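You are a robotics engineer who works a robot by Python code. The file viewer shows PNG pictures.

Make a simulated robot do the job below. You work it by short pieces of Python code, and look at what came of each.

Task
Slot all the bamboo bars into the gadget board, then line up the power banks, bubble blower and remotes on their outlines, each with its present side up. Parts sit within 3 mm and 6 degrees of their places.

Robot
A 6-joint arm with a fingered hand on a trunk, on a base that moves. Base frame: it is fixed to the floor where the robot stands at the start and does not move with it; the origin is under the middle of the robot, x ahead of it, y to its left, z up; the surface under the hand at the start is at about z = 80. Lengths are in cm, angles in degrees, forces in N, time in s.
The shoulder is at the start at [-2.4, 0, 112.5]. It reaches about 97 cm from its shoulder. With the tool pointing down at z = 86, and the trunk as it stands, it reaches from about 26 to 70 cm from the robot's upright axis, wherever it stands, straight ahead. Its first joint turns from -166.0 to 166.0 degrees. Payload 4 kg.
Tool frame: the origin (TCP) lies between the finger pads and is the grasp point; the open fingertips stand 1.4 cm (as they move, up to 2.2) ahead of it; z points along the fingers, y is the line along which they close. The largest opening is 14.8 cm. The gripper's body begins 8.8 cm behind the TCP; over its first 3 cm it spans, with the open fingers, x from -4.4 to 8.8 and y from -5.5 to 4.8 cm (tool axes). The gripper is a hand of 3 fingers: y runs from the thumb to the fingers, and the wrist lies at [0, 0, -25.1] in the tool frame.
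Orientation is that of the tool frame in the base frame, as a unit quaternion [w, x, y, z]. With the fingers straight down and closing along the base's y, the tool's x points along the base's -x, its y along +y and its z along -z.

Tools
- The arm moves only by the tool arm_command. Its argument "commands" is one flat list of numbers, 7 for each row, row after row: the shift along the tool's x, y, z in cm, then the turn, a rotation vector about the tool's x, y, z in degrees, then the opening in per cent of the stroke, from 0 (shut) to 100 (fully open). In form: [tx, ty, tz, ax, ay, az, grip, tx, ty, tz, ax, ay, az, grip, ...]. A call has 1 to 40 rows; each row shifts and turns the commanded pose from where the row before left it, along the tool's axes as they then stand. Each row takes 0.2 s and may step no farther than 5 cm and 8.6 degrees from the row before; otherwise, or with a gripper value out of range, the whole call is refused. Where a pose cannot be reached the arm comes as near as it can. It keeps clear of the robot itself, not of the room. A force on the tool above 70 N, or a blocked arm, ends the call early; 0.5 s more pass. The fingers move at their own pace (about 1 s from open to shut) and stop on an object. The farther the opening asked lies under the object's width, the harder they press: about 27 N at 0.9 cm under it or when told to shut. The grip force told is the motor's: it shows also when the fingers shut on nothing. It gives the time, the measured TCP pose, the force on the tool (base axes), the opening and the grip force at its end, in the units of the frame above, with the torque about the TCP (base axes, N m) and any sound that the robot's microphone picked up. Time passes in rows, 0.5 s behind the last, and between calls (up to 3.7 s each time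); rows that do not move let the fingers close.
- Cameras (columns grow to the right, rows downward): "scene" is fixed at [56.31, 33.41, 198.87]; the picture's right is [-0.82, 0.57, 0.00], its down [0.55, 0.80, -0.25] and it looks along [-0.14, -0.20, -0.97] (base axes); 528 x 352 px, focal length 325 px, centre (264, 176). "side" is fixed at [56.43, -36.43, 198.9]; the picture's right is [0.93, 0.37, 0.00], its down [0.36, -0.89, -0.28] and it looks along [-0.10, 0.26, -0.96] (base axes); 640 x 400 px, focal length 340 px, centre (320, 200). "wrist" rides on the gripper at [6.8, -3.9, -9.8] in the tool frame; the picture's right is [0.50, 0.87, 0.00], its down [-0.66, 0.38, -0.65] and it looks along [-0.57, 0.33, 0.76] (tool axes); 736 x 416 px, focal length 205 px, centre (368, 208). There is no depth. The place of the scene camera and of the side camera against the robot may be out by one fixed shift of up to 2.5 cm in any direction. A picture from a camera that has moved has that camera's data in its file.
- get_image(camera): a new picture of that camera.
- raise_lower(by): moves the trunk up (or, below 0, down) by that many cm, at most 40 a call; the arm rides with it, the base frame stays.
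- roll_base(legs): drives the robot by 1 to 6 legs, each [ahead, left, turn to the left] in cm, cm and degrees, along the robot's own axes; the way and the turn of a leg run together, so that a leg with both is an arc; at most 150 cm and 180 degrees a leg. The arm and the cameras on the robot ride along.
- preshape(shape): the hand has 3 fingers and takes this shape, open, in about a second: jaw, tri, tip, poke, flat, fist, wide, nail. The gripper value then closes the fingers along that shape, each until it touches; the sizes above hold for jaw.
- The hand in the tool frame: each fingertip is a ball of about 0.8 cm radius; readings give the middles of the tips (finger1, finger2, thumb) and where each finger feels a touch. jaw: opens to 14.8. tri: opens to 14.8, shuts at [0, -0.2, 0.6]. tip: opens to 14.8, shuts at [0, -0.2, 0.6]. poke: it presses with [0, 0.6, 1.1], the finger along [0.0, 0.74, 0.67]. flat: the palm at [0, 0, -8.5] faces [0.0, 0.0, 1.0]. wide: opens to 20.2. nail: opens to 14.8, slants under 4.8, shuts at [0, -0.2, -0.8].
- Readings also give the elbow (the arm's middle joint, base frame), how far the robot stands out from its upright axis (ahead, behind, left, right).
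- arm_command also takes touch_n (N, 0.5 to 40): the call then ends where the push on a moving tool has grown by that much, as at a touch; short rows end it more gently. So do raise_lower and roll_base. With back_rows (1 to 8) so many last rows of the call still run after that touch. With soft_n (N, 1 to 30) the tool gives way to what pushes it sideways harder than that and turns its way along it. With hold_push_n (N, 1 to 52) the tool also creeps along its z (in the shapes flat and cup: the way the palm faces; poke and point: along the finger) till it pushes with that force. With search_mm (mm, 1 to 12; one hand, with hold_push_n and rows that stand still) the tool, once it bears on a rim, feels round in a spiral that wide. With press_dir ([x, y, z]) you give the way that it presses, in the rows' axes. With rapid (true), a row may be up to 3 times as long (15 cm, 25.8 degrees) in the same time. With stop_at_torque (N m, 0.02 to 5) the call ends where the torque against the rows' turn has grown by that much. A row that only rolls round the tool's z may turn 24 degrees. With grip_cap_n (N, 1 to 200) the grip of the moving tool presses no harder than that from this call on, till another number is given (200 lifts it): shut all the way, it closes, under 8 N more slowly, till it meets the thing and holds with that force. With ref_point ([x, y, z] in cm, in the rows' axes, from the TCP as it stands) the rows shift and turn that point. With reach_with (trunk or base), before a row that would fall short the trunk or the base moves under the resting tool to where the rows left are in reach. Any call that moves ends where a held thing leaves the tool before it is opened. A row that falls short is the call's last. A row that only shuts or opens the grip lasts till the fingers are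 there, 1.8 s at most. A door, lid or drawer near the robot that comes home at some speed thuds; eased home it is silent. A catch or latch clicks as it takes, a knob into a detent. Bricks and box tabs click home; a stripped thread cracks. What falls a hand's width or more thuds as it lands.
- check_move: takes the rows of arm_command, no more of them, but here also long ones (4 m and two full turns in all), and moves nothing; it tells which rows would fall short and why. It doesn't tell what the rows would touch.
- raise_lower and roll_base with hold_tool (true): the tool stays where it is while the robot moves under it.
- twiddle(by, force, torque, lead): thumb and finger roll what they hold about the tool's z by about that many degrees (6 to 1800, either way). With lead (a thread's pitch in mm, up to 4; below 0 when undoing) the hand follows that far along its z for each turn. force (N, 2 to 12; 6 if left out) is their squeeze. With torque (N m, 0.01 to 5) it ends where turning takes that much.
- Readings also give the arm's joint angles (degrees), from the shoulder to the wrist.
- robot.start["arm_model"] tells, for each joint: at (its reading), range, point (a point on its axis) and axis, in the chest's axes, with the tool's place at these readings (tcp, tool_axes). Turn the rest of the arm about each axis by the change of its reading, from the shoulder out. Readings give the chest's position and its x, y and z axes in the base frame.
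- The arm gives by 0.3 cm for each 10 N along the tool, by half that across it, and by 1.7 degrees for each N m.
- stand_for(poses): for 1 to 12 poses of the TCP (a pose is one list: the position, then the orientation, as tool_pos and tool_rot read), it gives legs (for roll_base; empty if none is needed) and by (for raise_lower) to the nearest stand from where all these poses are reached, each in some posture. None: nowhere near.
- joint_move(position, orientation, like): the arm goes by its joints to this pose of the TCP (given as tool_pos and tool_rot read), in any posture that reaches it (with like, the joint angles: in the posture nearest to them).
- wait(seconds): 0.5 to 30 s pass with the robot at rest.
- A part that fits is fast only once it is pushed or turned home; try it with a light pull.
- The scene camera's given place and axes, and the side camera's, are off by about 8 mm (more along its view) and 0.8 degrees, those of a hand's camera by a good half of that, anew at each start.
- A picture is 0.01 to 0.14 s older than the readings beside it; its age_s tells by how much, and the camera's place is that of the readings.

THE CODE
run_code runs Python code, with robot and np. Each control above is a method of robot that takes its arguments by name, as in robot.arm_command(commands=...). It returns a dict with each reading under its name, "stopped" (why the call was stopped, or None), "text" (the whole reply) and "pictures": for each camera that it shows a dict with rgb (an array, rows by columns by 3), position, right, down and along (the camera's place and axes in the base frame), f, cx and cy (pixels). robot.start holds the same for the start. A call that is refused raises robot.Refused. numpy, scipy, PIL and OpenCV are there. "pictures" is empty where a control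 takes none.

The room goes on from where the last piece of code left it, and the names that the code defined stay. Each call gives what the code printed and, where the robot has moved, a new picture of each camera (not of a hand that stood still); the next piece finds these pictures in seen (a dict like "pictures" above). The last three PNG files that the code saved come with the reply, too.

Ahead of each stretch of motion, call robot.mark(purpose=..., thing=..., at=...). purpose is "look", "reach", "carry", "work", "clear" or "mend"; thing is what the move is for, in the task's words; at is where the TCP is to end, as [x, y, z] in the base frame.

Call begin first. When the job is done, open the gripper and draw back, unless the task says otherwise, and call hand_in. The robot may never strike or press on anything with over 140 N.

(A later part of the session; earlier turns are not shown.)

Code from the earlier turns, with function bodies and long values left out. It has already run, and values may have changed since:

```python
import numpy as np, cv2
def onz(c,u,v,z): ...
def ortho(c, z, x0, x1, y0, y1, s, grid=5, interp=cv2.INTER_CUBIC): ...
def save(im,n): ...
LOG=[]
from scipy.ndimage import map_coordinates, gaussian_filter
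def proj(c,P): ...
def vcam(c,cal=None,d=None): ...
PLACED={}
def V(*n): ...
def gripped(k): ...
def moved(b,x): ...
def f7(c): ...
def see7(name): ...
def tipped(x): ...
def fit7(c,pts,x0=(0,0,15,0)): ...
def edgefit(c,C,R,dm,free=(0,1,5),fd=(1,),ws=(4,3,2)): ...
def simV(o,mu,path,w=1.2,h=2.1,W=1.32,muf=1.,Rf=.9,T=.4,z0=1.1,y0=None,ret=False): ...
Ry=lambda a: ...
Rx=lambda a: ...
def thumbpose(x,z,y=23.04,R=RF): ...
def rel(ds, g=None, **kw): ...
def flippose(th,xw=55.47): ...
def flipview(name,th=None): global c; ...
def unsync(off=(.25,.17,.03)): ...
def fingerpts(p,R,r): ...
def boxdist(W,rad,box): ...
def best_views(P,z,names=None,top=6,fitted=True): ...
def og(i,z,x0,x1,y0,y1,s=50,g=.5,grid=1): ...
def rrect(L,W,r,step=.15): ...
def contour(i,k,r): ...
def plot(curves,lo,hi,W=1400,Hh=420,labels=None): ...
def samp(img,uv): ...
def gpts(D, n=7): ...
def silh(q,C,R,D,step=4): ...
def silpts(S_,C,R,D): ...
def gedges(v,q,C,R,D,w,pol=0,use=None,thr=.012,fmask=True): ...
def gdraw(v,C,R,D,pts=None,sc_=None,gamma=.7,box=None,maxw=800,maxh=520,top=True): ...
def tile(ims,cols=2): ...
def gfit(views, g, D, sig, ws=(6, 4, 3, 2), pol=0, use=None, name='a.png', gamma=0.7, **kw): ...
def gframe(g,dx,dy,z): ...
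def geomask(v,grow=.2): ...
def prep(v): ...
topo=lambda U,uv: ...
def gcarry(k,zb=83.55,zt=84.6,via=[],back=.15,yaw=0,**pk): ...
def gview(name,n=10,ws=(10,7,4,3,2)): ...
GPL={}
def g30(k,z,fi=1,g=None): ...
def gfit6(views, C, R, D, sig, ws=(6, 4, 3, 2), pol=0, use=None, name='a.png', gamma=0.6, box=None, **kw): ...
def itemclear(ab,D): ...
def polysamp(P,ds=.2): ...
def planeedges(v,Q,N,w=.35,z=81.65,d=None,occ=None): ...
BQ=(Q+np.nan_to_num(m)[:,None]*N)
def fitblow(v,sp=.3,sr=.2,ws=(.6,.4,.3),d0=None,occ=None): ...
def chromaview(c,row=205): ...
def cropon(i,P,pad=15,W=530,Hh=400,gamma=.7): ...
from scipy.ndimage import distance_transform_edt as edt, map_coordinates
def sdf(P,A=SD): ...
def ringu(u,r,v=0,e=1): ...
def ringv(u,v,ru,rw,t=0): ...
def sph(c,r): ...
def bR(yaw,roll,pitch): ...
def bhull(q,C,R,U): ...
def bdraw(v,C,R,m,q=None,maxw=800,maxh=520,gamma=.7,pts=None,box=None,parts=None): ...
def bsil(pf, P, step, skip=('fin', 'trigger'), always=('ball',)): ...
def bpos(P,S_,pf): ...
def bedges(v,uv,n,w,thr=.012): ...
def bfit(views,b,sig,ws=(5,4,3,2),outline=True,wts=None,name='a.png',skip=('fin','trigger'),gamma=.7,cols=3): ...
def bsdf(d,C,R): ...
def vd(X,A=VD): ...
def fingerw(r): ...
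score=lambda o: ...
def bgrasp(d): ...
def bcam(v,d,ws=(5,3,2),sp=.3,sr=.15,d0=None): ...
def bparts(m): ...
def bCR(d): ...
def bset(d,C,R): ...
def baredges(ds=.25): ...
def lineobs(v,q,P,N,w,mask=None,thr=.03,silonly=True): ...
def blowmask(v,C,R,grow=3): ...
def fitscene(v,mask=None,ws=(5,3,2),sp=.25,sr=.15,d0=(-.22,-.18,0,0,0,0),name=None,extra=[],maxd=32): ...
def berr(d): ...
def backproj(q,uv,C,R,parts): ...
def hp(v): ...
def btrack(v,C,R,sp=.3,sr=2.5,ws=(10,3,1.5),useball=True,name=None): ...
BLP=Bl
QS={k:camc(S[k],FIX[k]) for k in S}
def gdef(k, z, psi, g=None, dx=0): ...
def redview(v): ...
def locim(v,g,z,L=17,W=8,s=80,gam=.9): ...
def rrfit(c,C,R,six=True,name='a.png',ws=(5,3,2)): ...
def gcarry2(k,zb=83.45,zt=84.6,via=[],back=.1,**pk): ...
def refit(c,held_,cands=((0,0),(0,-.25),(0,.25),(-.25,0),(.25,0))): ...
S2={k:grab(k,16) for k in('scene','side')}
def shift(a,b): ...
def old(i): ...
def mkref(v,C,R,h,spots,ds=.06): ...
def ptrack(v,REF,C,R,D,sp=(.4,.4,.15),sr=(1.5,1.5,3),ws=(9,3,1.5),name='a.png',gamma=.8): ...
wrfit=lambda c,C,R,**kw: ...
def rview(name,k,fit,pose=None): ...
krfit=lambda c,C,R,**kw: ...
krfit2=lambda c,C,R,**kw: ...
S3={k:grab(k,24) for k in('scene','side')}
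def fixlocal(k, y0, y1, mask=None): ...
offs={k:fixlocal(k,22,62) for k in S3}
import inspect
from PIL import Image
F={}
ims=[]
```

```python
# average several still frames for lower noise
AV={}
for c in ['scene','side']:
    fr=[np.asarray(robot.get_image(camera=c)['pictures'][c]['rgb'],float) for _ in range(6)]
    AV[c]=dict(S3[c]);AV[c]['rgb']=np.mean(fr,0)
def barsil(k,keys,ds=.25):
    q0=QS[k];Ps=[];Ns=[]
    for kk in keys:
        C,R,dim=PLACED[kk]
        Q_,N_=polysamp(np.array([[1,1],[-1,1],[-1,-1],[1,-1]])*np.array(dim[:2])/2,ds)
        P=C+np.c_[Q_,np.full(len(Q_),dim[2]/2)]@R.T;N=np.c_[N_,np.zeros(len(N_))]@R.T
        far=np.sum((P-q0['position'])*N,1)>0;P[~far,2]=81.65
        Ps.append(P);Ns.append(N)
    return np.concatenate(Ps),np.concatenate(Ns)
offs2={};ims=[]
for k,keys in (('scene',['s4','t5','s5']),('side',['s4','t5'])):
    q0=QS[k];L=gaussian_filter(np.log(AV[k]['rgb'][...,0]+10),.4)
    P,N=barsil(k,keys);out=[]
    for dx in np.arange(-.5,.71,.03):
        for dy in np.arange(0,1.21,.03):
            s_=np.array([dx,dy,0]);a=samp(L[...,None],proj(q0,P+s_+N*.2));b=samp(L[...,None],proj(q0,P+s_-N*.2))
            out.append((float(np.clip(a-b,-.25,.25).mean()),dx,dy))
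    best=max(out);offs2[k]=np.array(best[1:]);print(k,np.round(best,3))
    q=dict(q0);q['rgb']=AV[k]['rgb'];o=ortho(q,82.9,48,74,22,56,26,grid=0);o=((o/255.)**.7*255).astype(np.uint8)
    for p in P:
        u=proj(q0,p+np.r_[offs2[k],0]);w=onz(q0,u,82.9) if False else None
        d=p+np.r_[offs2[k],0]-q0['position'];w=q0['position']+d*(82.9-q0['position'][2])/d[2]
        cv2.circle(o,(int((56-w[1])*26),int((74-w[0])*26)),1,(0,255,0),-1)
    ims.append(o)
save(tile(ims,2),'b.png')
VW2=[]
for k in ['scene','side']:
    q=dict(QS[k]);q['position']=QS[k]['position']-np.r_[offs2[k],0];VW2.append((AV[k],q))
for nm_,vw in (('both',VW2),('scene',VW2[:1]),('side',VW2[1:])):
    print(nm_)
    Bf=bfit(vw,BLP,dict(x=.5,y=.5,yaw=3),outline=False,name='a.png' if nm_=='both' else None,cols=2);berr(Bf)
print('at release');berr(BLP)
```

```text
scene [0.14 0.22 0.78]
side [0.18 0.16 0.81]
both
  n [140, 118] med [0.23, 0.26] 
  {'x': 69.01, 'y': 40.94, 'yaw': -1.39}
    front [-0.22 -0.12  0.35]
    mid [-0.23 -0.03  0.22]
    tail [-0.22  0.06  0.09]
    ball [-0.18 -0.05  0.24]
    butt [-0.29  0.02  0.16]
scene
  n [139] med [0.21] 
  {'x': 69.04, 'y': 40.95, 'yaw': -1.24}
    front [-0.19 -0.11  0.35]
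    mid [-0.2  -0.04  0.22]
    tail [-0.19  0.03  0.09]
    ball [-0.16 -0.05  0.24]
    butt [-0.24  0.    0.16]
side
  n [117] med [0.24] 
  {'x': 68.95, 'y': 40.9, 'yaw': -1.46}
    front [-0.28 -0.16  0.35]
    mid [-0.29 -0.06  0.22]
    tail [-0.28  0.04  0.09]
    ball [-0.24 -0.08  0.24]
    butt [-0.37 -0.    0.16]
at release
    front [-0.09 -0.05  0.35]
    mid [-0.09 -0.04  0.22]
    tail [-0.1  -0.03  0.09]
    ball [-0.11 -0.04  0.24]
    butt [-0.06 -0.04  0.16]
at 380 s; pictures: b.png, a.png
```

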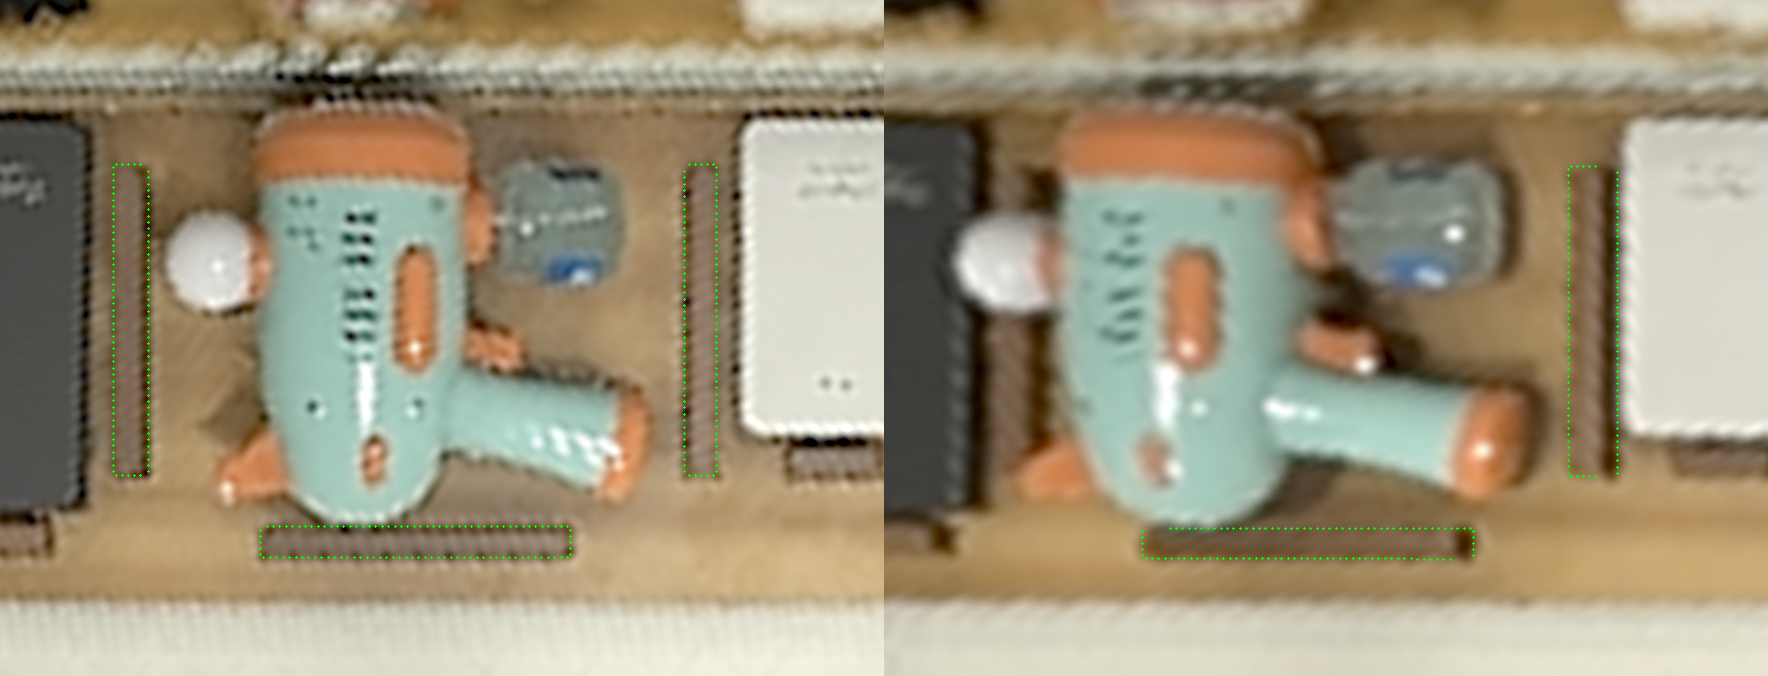

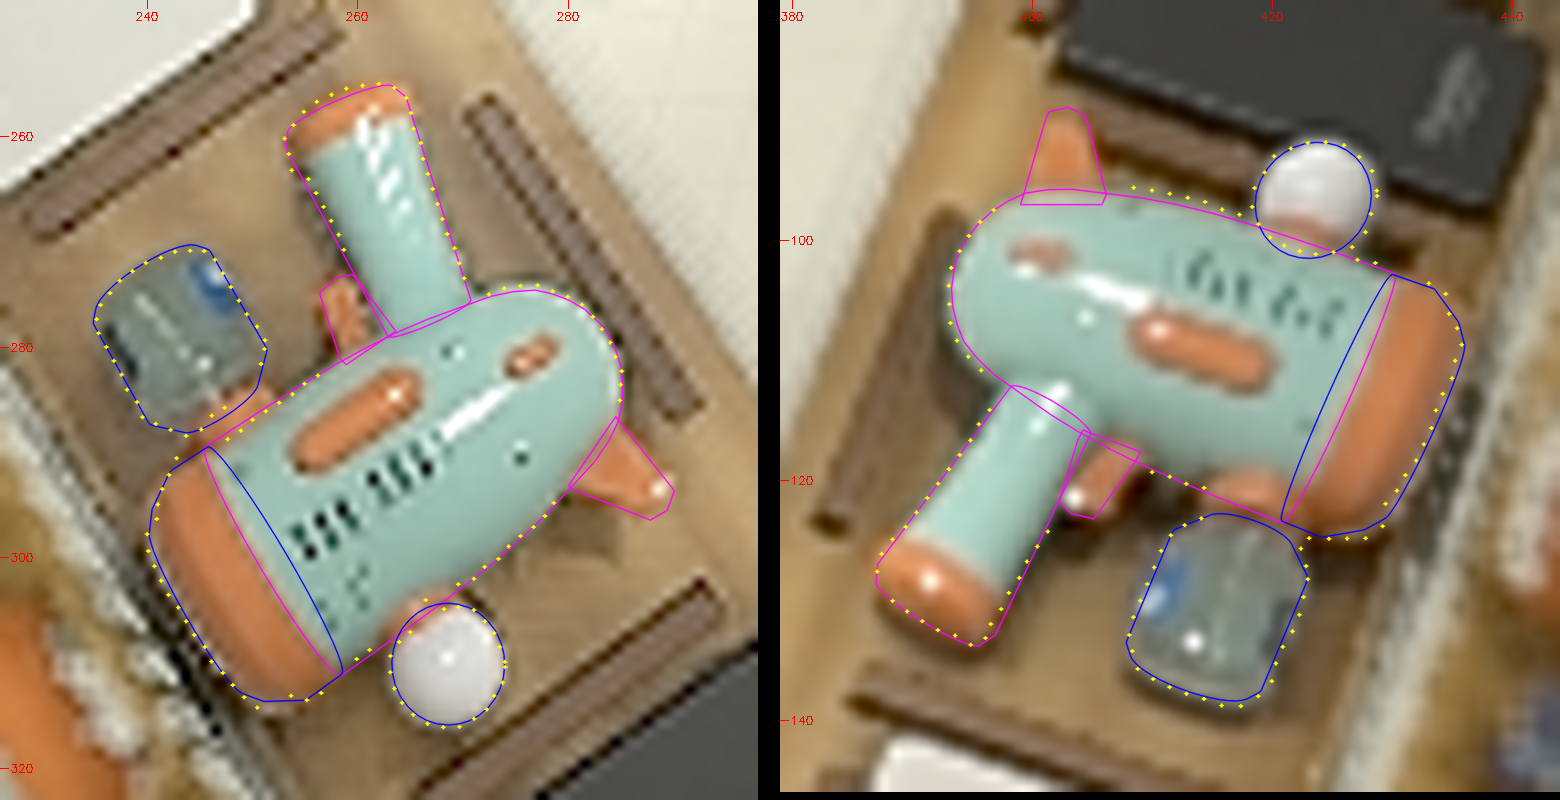

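```python
cand=[]
for i,c in list(enumerate(LOG))[-48:]:
    q=vcam(c);Pm=np.array([61.6,39.5,86.])
    zz=(Pm-q['position'])@q['along'];uv=proj(q,Pm)
    vis=zz>2 and 0<uv[0]<736 and 0<uv[1]<416
    print(i,c['name'],np.round(c['tp'],1),'cam',np.round(q['position'],1),'d',np.round(c.get('d',np.zeros(6)),2),'uv',np.round(uv) if zz>2 else None,'VIS' if vis else '')
    if vis: cand.append(i)
print(cand)
```

```text
114 overt3 [56.4 21.8 84.9] cam [49.6 17.1 93.9] d [-0.18 -0.38  0.06  0.02  0.1   0.06] uv [494. 296.] VIS
115 int3 [56.1 21.6 84. ] cam [49.4 17.  93. ] d [-0.14 -0.35 -0.   -0.07 -0.05  0.07] uv [499. 313.] VIS
116 int3 [56.2 21.8 83.6] cam [49.4 17.3 92.7] d [-0.11 -0.3   0.05 -0.07 -0.1   0.02] uv [499. 316.] VIS
117 overwb [37.1  4.8 85.4] cam [33.1 -1.7 94.9] d [-0.22 -0.18  0.    0.    0.    0.  ] uv [351. 375.] VIS
118 atwb [36.8  4.5 81.8] cam [32.8 -2.  91.3] d [-0.22 -0.18  0.    0.    0.    0.  ] uv [350. 401.] VIS
119 gripwb [37.   4.5 82.2] cam [33.  -1.9 91.5] d [-0.22 -0.18  0.    0.    0.    0.  ] uv [350. 399.] VIS
120 liftwb [37.   4.5 83.5] cam [32.9 -1.9 92.9] d [-0.22 -0.18  0.    0.    0.    0.  ] uv [350. 390.] VIS
121 hovwb [61.3 23.3 85.3] cam [57.5 29.5 94.8] d [-0.16 -0.26  0.1  -0.08  0.01  0.03] uv [1096. -710.] 
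122 hovwb2 [61.1 23.1 85.4] cam [57.4 29.5 94.8] d [-0.09 -0.23  0.04 -0.07 -0.07  0.04] uv [1112. -724.] 
123 lowwb [61.3 23.5 84.7] cam [57.4 29.5 94.2] d [-0.17 -0.37  0.02 -0.02  0.09 -0.03] uv None 
124 relwb [61.2 23.4 84.9] cam [57.3 29.6 94.4] d [-0.19 -0.19  0.07 -0.04  0.01  0.02] uv [1172. -755.] 
125 overkb [37.5 48.  85.7] cam [37.  55.  95.1] d [-0.39 -0.25 -0.08  0.15 -0.19  0.09] uv [660. 279.] VIS
126 atkb [37.2 47.8 82. ] cam [36.8 55.  91.5] d [-0.32 -0.22  0.    0.    0.    0.  ] uv [722. 321.] VIS
127 gripkb [37.2 47.8 82. ] cam [36.8 54.9 91.5] d [-0.32 -0.22  0.    0.    0.    0.  ] uv [723. 322.] VIS
128 liftkb [37.  47.8 84.6] cam [36.7 54.9 94. ] d [-0.18 -0.26 -0.04 -0.    0.02  0.04] uv [679. 287.] VIS
129 hovkb [57.2 55.2 85.5] cam [64.4 54.9 94.9] d [-0.21 -0.17 -0.05 -0.01 -0.03  0.07] uv [747. 110.] 
130 lowkb [57.4 55.6 84.8] cam [64.5 55.2 94.2] d [-0.28 -0.14 -0.03 -0.04 -0.05 -0.  ] uv [784. 113.] 
131 relkb [57.4 55.4 85.2] cam [64.5 55.  94.6] d [-0.22 -0.19 -0.12 -0.07 -0.09 -0.  ] uv [763. 111.] 
132 overbl [ 42.9 -30.1  92. ] cam [ 39.  -24.4 101.7] d [-0.2   0.03 -0.08  0.03 -0.06 -0.23] uv None 
133 atbl [ 42.8 -30.1  87.8] cam [ 38.9 -24.4  97.6] d [-0.17 -0.   -0.04  0.03  0.05 -0.27] uv None 
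134 gripbl [ 42.9 -30.2  85.8] cam [ 38.8 -24.5  95.7] d [-0.17 -0.   -0.04  0.    0.    0.  ] uv None 
135 liftbl [ 42.9 -30.1  88.2] cam [ 38.9 -24.5  98. ] d [-0.17 -0.   -0.04  0.    0.    0.  ] uv None 
136 hovbl [62.  41.  88.6] cam [55.9 44.1 98.5] d [-0.22 -0.24 -0.05 -0.02 -0.17 -0.02] uv [349. 185.] VIS
137 lowbl [62.3 41.1 87.6] cam [56.  44.  97.4] d [-0.22 -0.27 -0.02 -0.   -0.17  0.03] uv [345. 190.] VIS
138 relbl [62.3 41.  87.4] cam [56.1 44.  97.3] d [-0.19 -0.23 -0.05 -0.03 -0.19  0.09] uv [344. 190.] VIS
139 overrr [37.5 34.2 85.6] cam [32.8 39.7 95.1] d [-0.35 -0.21 -0.04  0.13 -0.01 -0.04] uv [621. 289.] VIS
140 atrr [37.4 34.2 82. ] cam [32.6 39.9 91.3] d [-0.35 -0.21 -0.04  0.    0.    0.  ] uv [663. 341.] VIS
141 griprr [37.4 34.3 82. ] cam [32.6 39.9 91.3] d [-0.35 -0.21 -0.04  0.    0.    0.  ] uv [662. 341.] VIS
142 hovrr [62.2 13.  85.4] cam [61.7  5.5 94.8] d [-0.22 -0.2  -0.06 -0.02  0.04  0.11] uv [376. 350.] VIS
143 lowrr [62.  12.7 84.8] cam [61.6  5.3 94.1] d [-0.12 -0.1  -0.06 -0.01 -0.    0.01] uv [377. 355.] VIS
144 easerr [62.  12.7 84.7] cam [61.6  5.2 94.1] d [-0.11 -0.18 -0.05 -0.01 -0.01 -0.01] uv [377. 355.] VIS
145 relrr [61.9 13.1 84.8] cam [61.5  5.1 94.2] d [-0.22 -0.57 -0.08  0.15 -0.01  0.05] uv [376. 355.] VIS
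146 overwr [36.6 -9.1 85.1] cam [ 32.1 -15.6  94.7] d [-0.09 -0.58  0.06  0.05 -0.07 -0.03] uv [409. 386.] VIS
147 atwr [36.2 -9.6 82.5] cam [ 31.7 -16.1  91.9] d [-0.09 -0.58  0.06  0.    0.    0.  ] uv [413. 404.] VIS
148 gripwr [36.2 -9.6 82.5] cam [ 31.7 -16.1  91.9] d [-0.09 -0.58  0.06  0.    0.    0.  ] uv [413. 404.] VIS
149 hovwr [62.  -0.6 85.4] cam [61.9 -8.5 94.8] d [-0.18 -0.55 -0.04  0.03  0.03  0.15] uv [366. 373.] VIS
150 lowwr [62.  -0.6 85. ] cam [61.8 -8.5 94.4] d [-0.25 -0.6  -0.06 -0.06  0.12  0.16] uv [369. 377.] VIS
151 relwr [62.  -0.6 85. ] cam [61.7 -8.5 94.5] d [-0.27 -0.65 -0.04  0.04  0.03  0.06] uv [370. 377.] VIS
152 overkr [ 33.6 -54.5  85.3] cam [ 26.1 -54.3  94.7] d [-0.15 -0.56  0.    0.    0.    0.  ] uv [1210.  316.] 
153 atkr [ 33.2 -54.8  82. ] cam [ 25.8 -54.6  91.4] d [-0.15 -0.56  0.    0.    0.    0.  ] uv [1321.  355.] 
154 gripkr [ 33.2 -54.8  82. ] cam [ 25.8 -54.5  91.4] d [-0.15 -0.56  0.    0.    0.    0.  ] uv [1332.  356.] 
155 hovkr [62.4  8.4 85.6] cam [62.1 15.1 94.9] d [-0.35 -0.62 -0.06 -0.23 -0.02  0.02] uv None 
156 lowkr [62.8  8.4 85.1] cam [62.7 15.2 94.3] d [-0.32 -0.61 -0.12 -0.22 -0.02  0.09] uv None 
157 relkr [62.8  8.4 85.1] cam [62.7 15.1 94.4] d [-0.3  -0.63 -0.1  -0.14 -0.02  0.02] uv None 
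158 presskr [64.6  7.4 85.2] cam [64.6 14.  94.6] d [-0.33 -0.79 -0.11 -0.08  0.07  0.01] uv None 
159 dragkr [64.4  7.4 85.1] cam [64.3 14.  94.5] d [-0.25 -0.69 -0.07 -0.07 -0.03 -0.1 ] uv None 
160 dragkr2 [64.   7.4 85. ] cam [64.2 14.  94.5] d [-0.1  -0.74 -0.04 -0.09  0.03  0.05] uv None 
161 final [41.2 -1.3 97.1] cam [ 41.4   5.4 106.3] d [-0.12 -0.66 -0.15 -0.01  0.02  0.05] uv None 
[114, 115, 116, 117, 118, 119, 120, 125, 126, 127, 128, 136, 137, 138, 139, 140, 141, 142, 143, 144, 145, 146, 147, 148, 149, 150, 151]
at 380 s; pictures: none, as the robot has not moved
```

```python
ims=[]
C_,R_=bCR(BLP)
for i in (142,145,139,149):
    v=LOG[i];q=vcam(v)
    uv=proj(q,np.array([61.6,39.5,85.]));hw_=100
    x0=int(uv[0]-hw_);y0=int(max(0,uv[1]-70));x1=min(736,x0+2*hw_);y1=min(416,y0+130)
    im=np.asarray(v['rgb'],np.float32)[y0:y1,x0:x1];im=cv2.resize(im,None,fx=4.5,fy=4.5,interpolation=cv2.INTER_CUBIC);im=((np.clip(im,0,255)/255)**.6*255).astype(np.uint8).copy()
    f=lambda P:((proj(q,P)-[x0,y0])*4.5*16-8).astype(np.int32)
    Pb,Nb=baredges(.4);m=(Pb[:,1]>15)
    for p in f(Pb[m]): cv2.circle(im,tuple(np.clip(p,-9999,99999).tolist()),14,(0,255,0),-1,cv2.LINE_AA,4)
    for k,U in bparts(BLP).items():
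        h=cv2.convexHull(f(C_+U@R_.T));cv2.polylines(im,[h],True,(255,0,255),1,cv2.LINE_AA,4)
    ims.append(im)
save(tile(ims,2),'a.png')
```

```text
at 380 s; pictures: a.png
```

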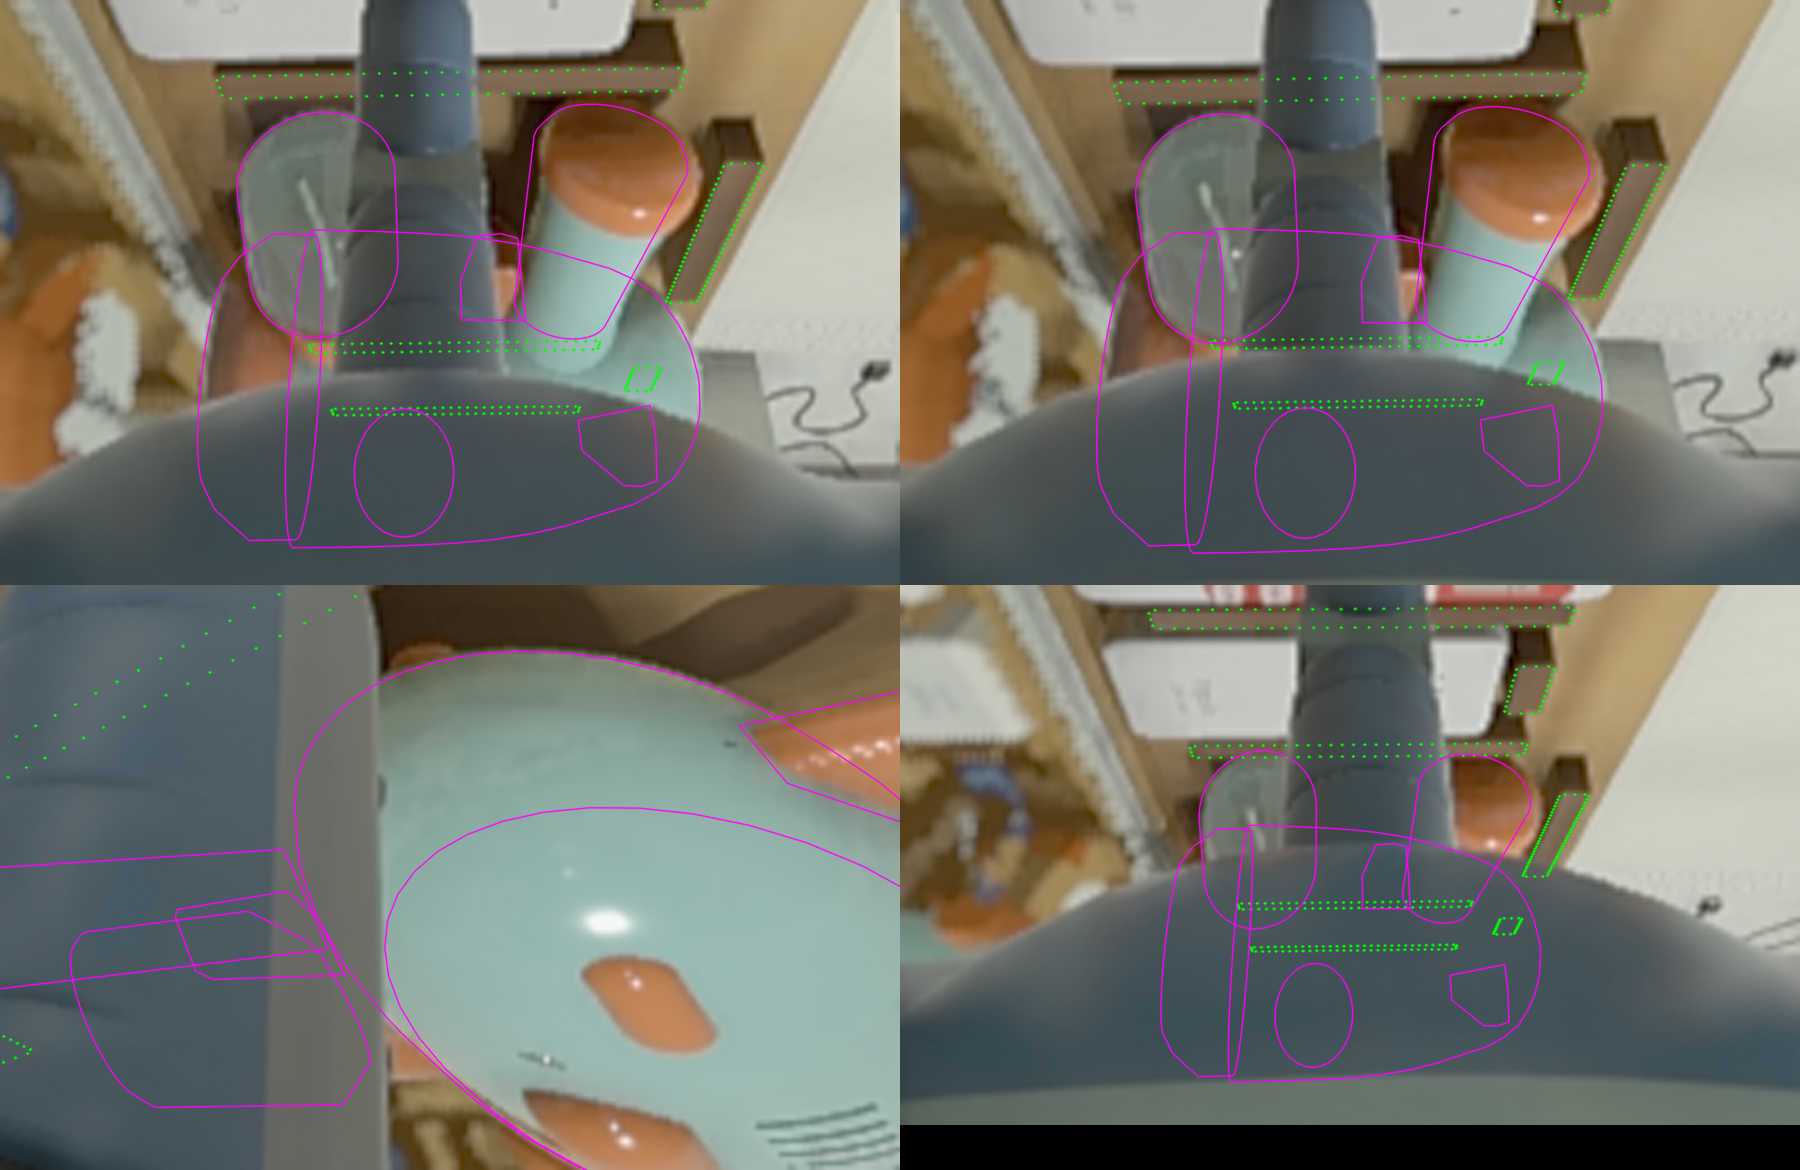

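```python
print({k:(np.round(g[0],2),np.round(g[2],2)) for k,g in GPL.items()})
q=VW2[0][1];print({k:np.round(QS['scene'][k],3) for k in('position','right','down','along','f')},{k:np.round(S3['scene'][k],3) for k in('position','along','f')})
qq=dict(q);qq['rgb']=AV['scene']['rgb']
s_=44;x0,x1,y0,y1=50,72,26,53
ims=[]
for zz in (85.5,):
    o=ortho(qq,zz,x0,x1,y0,y1,s_,grid=0,interp=cv2.INTER_LANCZOS4);o=((o/255.)**.8*255).astype(np.uint8).copy()
    f=lambda p:(np.c_[(y1-p[:,1]),(x1-p[:,0])]*s_*16-8).astype(np.int32)
    cv2.polylines(o,[f(BQ)],True,(0,0,255),1,cv2.LINE_AA,4)
    ims.append(o)
save(ims[0],'a.png')
```

```text
{'wb': (array([63.2 , 23.13, 82.44]), array([12.4,  7.6,  1.7])), 'kb': (array([61.72, 55.4 , 82.35]), array([15.4,  7.2,  1.6])), 'bl': (array([61.6, 41.1, 85.7]), array([15.4,  8. ,  8.2])), 'rr': (array([62.02, 13.96, 82.5 ]), array([14.7,  5.2,  1.8])), 'wr': (array([61.66, -0.16, 82.65]), array([15.2,  4.6,  2.1]))}
{'position': array([ 55.746,  33.832, 200.058]), 'right': array([-0.825,  0.565, -0.003]), 'down': array([ 0.547,  0.798, -0.253]), 'along': array([-0.14 , -0.21 , -0.968]), 'f': np.float64(324.575)} {'position': array([ 56.31,  33.41, 198.87]), 'along': array([-0.14 , -0.205, -0.969]), 'f': np.float64(324.7)}
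at 380 s; pictures: a.png
```

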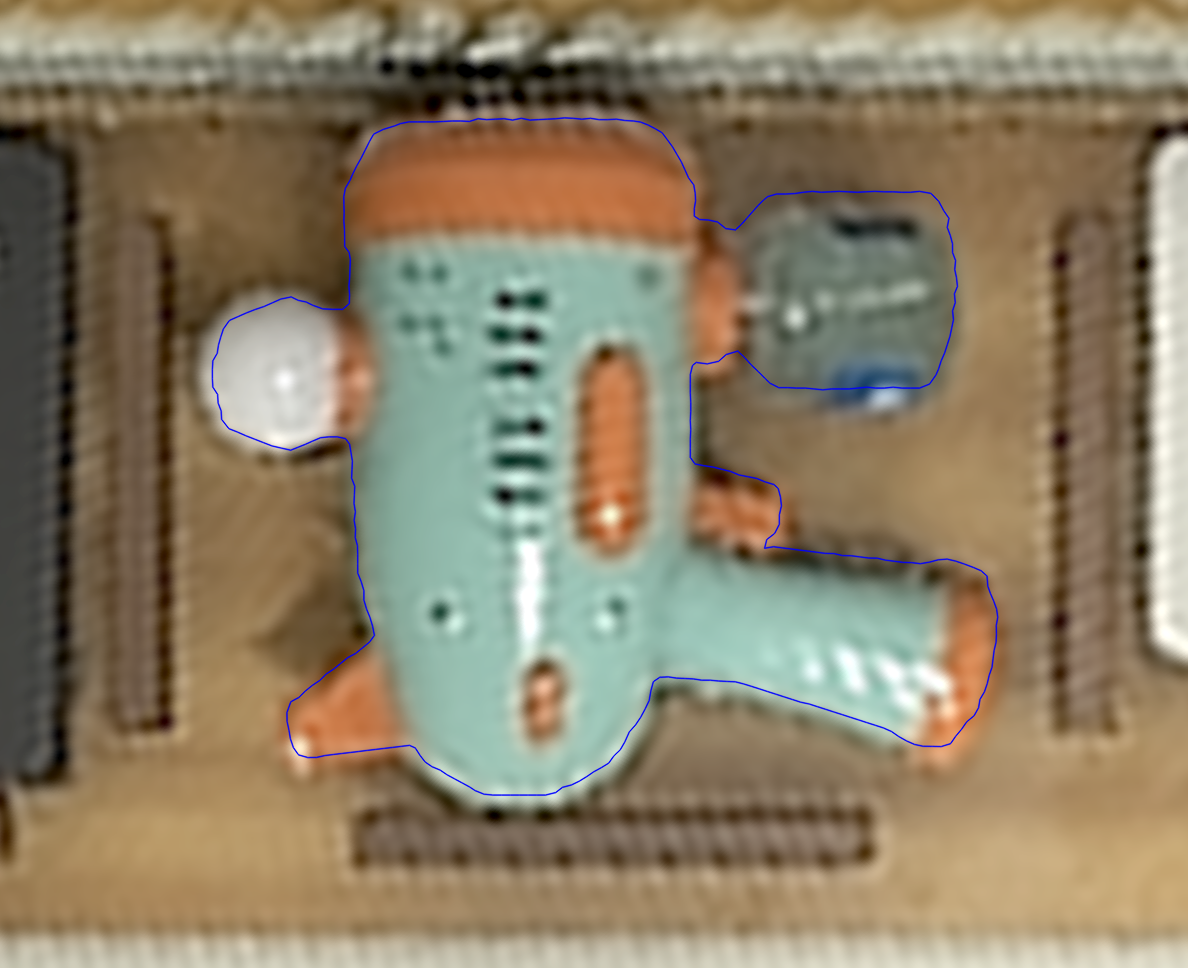

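```python
def xedge(v,q,xe,ya,yb,z,w=.7,slope=0,ch=None,gam=2.2):
    ys=np.arange(ya,yb,.1);ts=np.arange(-w-.3,w+.301,.02)
    P=np.stack(np.broadcast_arrays(xe+ts[:,None]+slope*(ys-ys.mean())[None],ys[None],z),-1).astype(float)
    uv=proj(q,P);img=np.asarray(v['rgb'],float)
    I=np.stack([map_coordinates(img[...,k],[uv[...,1]-.5,uv[...,0]-.5],order=3,mode='nearest') for k in range(3)],-1).mean(1)
    if ch is not None: I=(I@np.array(ch,float))[:,None]
    G=np.linalg.norm(I[10:]-I[:-10],axis=1);t=ts[5:-5];m=np.abs(t)<=w;j=np.argmax(G*m)
    lo=j
    while lo>0 and G[lo-1]>.6*G[j]: lo-=1
    hi=j
    while hi<len(G)-1 and G[hi+1]>.6*G[j]: hi+=1
    ww=G[lo:hi+1]-.6*G[j];return float((t[lo:hi+1]*ww).sum()/ww.sum())
for (v,q),k in zip(VW2,['scene','side']):
    print(k,'camera',q['position'].round(1))
    def pair(nm,xa,xb,ya,yb,za,zb,**kw):
        a=xedge(v,q,xa,ya,yb,za,**kw);b=xedge(v,q,xb,ya,yb,zb,**kw);print('  %-8s x=%.1f y=%.1f near %.2f far %.2f  centre %.2f'%(nm,(xa+xb)/2,(ya+yb)/2,a,b,(a+b)/2))
    print('  board edge',[round(xedge(v,q,50.66,a,a+8,81.65),2) for a in (18,26,34,42,50)])
    pair('t5',52.92-.585,52.92+.585,34,39.5,82.95,82.95,w=.45)
    pair('t5',52.92-.585,52.92+.585,39.5,44.5,82.95,82.95,w=.45)
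    pair('s4',55.5,67.44,28.0,28.5,82.95,82.95,w=.5)
    pair('s5',55.5,67.44,50.0,50.5,82.95,82.95,w=.5)
    pair('s3',55.5,67.44,17.6,18.1,82.95,82.95,w=.5)
    pair('wb',63.195-6.06,63.195+6.06,20.6,25.8,83.15,83.1,w=.6)
    pair('kb',61.73-7.6,61.73+7.6,53.2,57.8,82.95,82.9,w=.6)
    pair('rr',62.01-7.25,62.01+7.25,12.6,15.3,83.0,82.9,w=.6)
```

```text
scene camera [ 55.5  33.1 200.1]
  board edge [-0.19, -0.22, -0.14, -0.15, -0.11]
  t5       x=52.9 y=36.8 near -0.15 far -0.28  centre -0.22
  t5       x=52.9 y=42.0 near -0.14 far 0.16  centre 0.01
  s4       x=61.5 y=28.2 near -0.20 far -0.29  centre -0.24
  s5       x=61.5 y=50.2 near -0.18 far 0.05  centre -0.07
  s3       x=61.5 y=17.9 near -0.26 far -0.29  centre -0.27
  wb       x=63.2 y=23.2 near -0.09 far -0.11  centre -0.10
  kb       x=61.7 y=55.5 near -0.57 far 0.24  centre -0.17
  rr       x=62.0 y=13.9 near -0.09 far -0.19  centre -0.14
side camera [ 55.6 -37.1 198. ]
  board edge [-0.15, -0.15, -0.1, -0.08, -0.06]
  t5       x=52.9 y=36.8 near -0.08 far -0.27  centre -0.17
  t5       x=52.9 y=42.0 near -0.04 far 0.20  centre 0.08
  s4       x=61.5 y=28.2 near -0.07 far 0.02  centre -0.03
  s5       x=61.5 y=50.2 near 0.11 far 0.10  centre 0.11
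  s3       x=61.5 y=17.9 near -0.05 far -0.21  centre -0.13
  wb       x=63.2 y=23.2 near -0.06 far -0.07  centre -0.07
  kb       x=61.7 y=55.5 near -0.24 far 0.22  centre -0.01
  rr       x=62.0 y=13.9 near -0.07 far -0.16  centre -0.12
at 380 s; pictures: none, as the robot has not moved
```

```python
def bqx(y,lo,hi):
    A_=BQ;B_=np.roll(BQ,-1,0);m=((A_[:,1]-y)*(B_[:,1]-y)<=0)&(A_[:,1]!=B_[:,1])
    xs=A_[m,0]+(y-A_[m,1])/(B_[m,1]-A_[m,1])*(B_[m,0]-A_[m,0]);xs=xs[(xs>lo)&(xs<hi)];return xs.min(),xs.max()
C_,R_=bCR(BLP);PP={k:C_+U@R_.T for k,U in bparts(BLP).items()}
print({k:(round(float(U[U[:,0].argmin(),2]),1),round(float(U[U[:,0].argmax(),2]),1)) for k,U in PP.items()})
ref={'scene':-.125,'side':-.07}
for (v,q),k in zip(VW2,['scene','side']):
    print(k)
    for nm_,ya,yb,lo,hi,za,zb in (('body',40.5,41.9,50,72,85.9,86.3),('ball',46.0,46.8,60,68,87.5,87.5),('bottle',32.6,34.6,62,70,84.,84.),('handle',32.6,35.6,53,60.5,83.8,83.8),('fin',44.6,45.8,53,59,86.9,86.9)):
        a0,b0_=bqx(ya,lo,hi);a1,b1_=bqx(yb,lo,hi);am_,bm_=bqx((ya+yb)/2,lo,hi)
        xa=(a0+a1+4*am_)/6;xb=(b0_+b1_+4*bm_)/6
        a=xedge(v,q,xa,ya,yb,za,w=.6,slope=(a1-a0)/(yb-ya),ch=None);b=xedge(v,q,xb,ya,yb,zb,w=.6,slope=(b1_-b0_)/(yb-ya),ch=None)
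        print('  %-7s outline %.2f..%.2f near %.2f far %.2f centre %.2f  corrected %.2f'%(nm_,xa,xb,a,b,(a+b)/2,(a+b)/2-ref[k]))
```

```text
{'body': (86.1, 89.1), 'ring': (83.8, 87.7), 'ball': (87.6, 87.7), 'bottle': (83.7, 84.6), 'handle': (83.6, 85.2), 'fin': (87.2, 87.5), 'trigger': (84.6, 85.7)}
scene
  body    outline 53.94..69.30 near -0.23 far 0.18 centre -0.02  corrected 0.10
  ball    outline 61.81..65.20 near -0.13 far -0.05 centre -0.09  corrected 0.03
  bottle  outline 63.17..67.64 near 0.07 far -0.45 centre -0.19  corrected -0.07
  handle  outline 55.82..59.42 near -0.19 far -0.48 centre -0.33  corrected -0.21
  fin     outline 54.87..57.06 near -0.11 far -0.46 centre -0.28  corrected -0.16
side
  body    outline 53.94..69.30 near -0.23 far 0.18 centre -0.03  corrected 0.04
  ball    outline 61.81..65.20 near -0.15 far -0.06 centre -0.11  corrected -0.04
  bottle  outline 63.17..67.64 near -0.35 far -0.06 centre -0.20  corrected -0.13
  handle  outline 55.82..59.42 near -0.30 far -0.38 centre -0.34  corrected -0.27
  fin     outline 54.87..57.06 near -0.12 far -0.02 centre -0.07  corrected -0.00
at 380 s; pictures: none, as the robot has not moved
```

Request:
hand_in()

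```text
Handed in.
```

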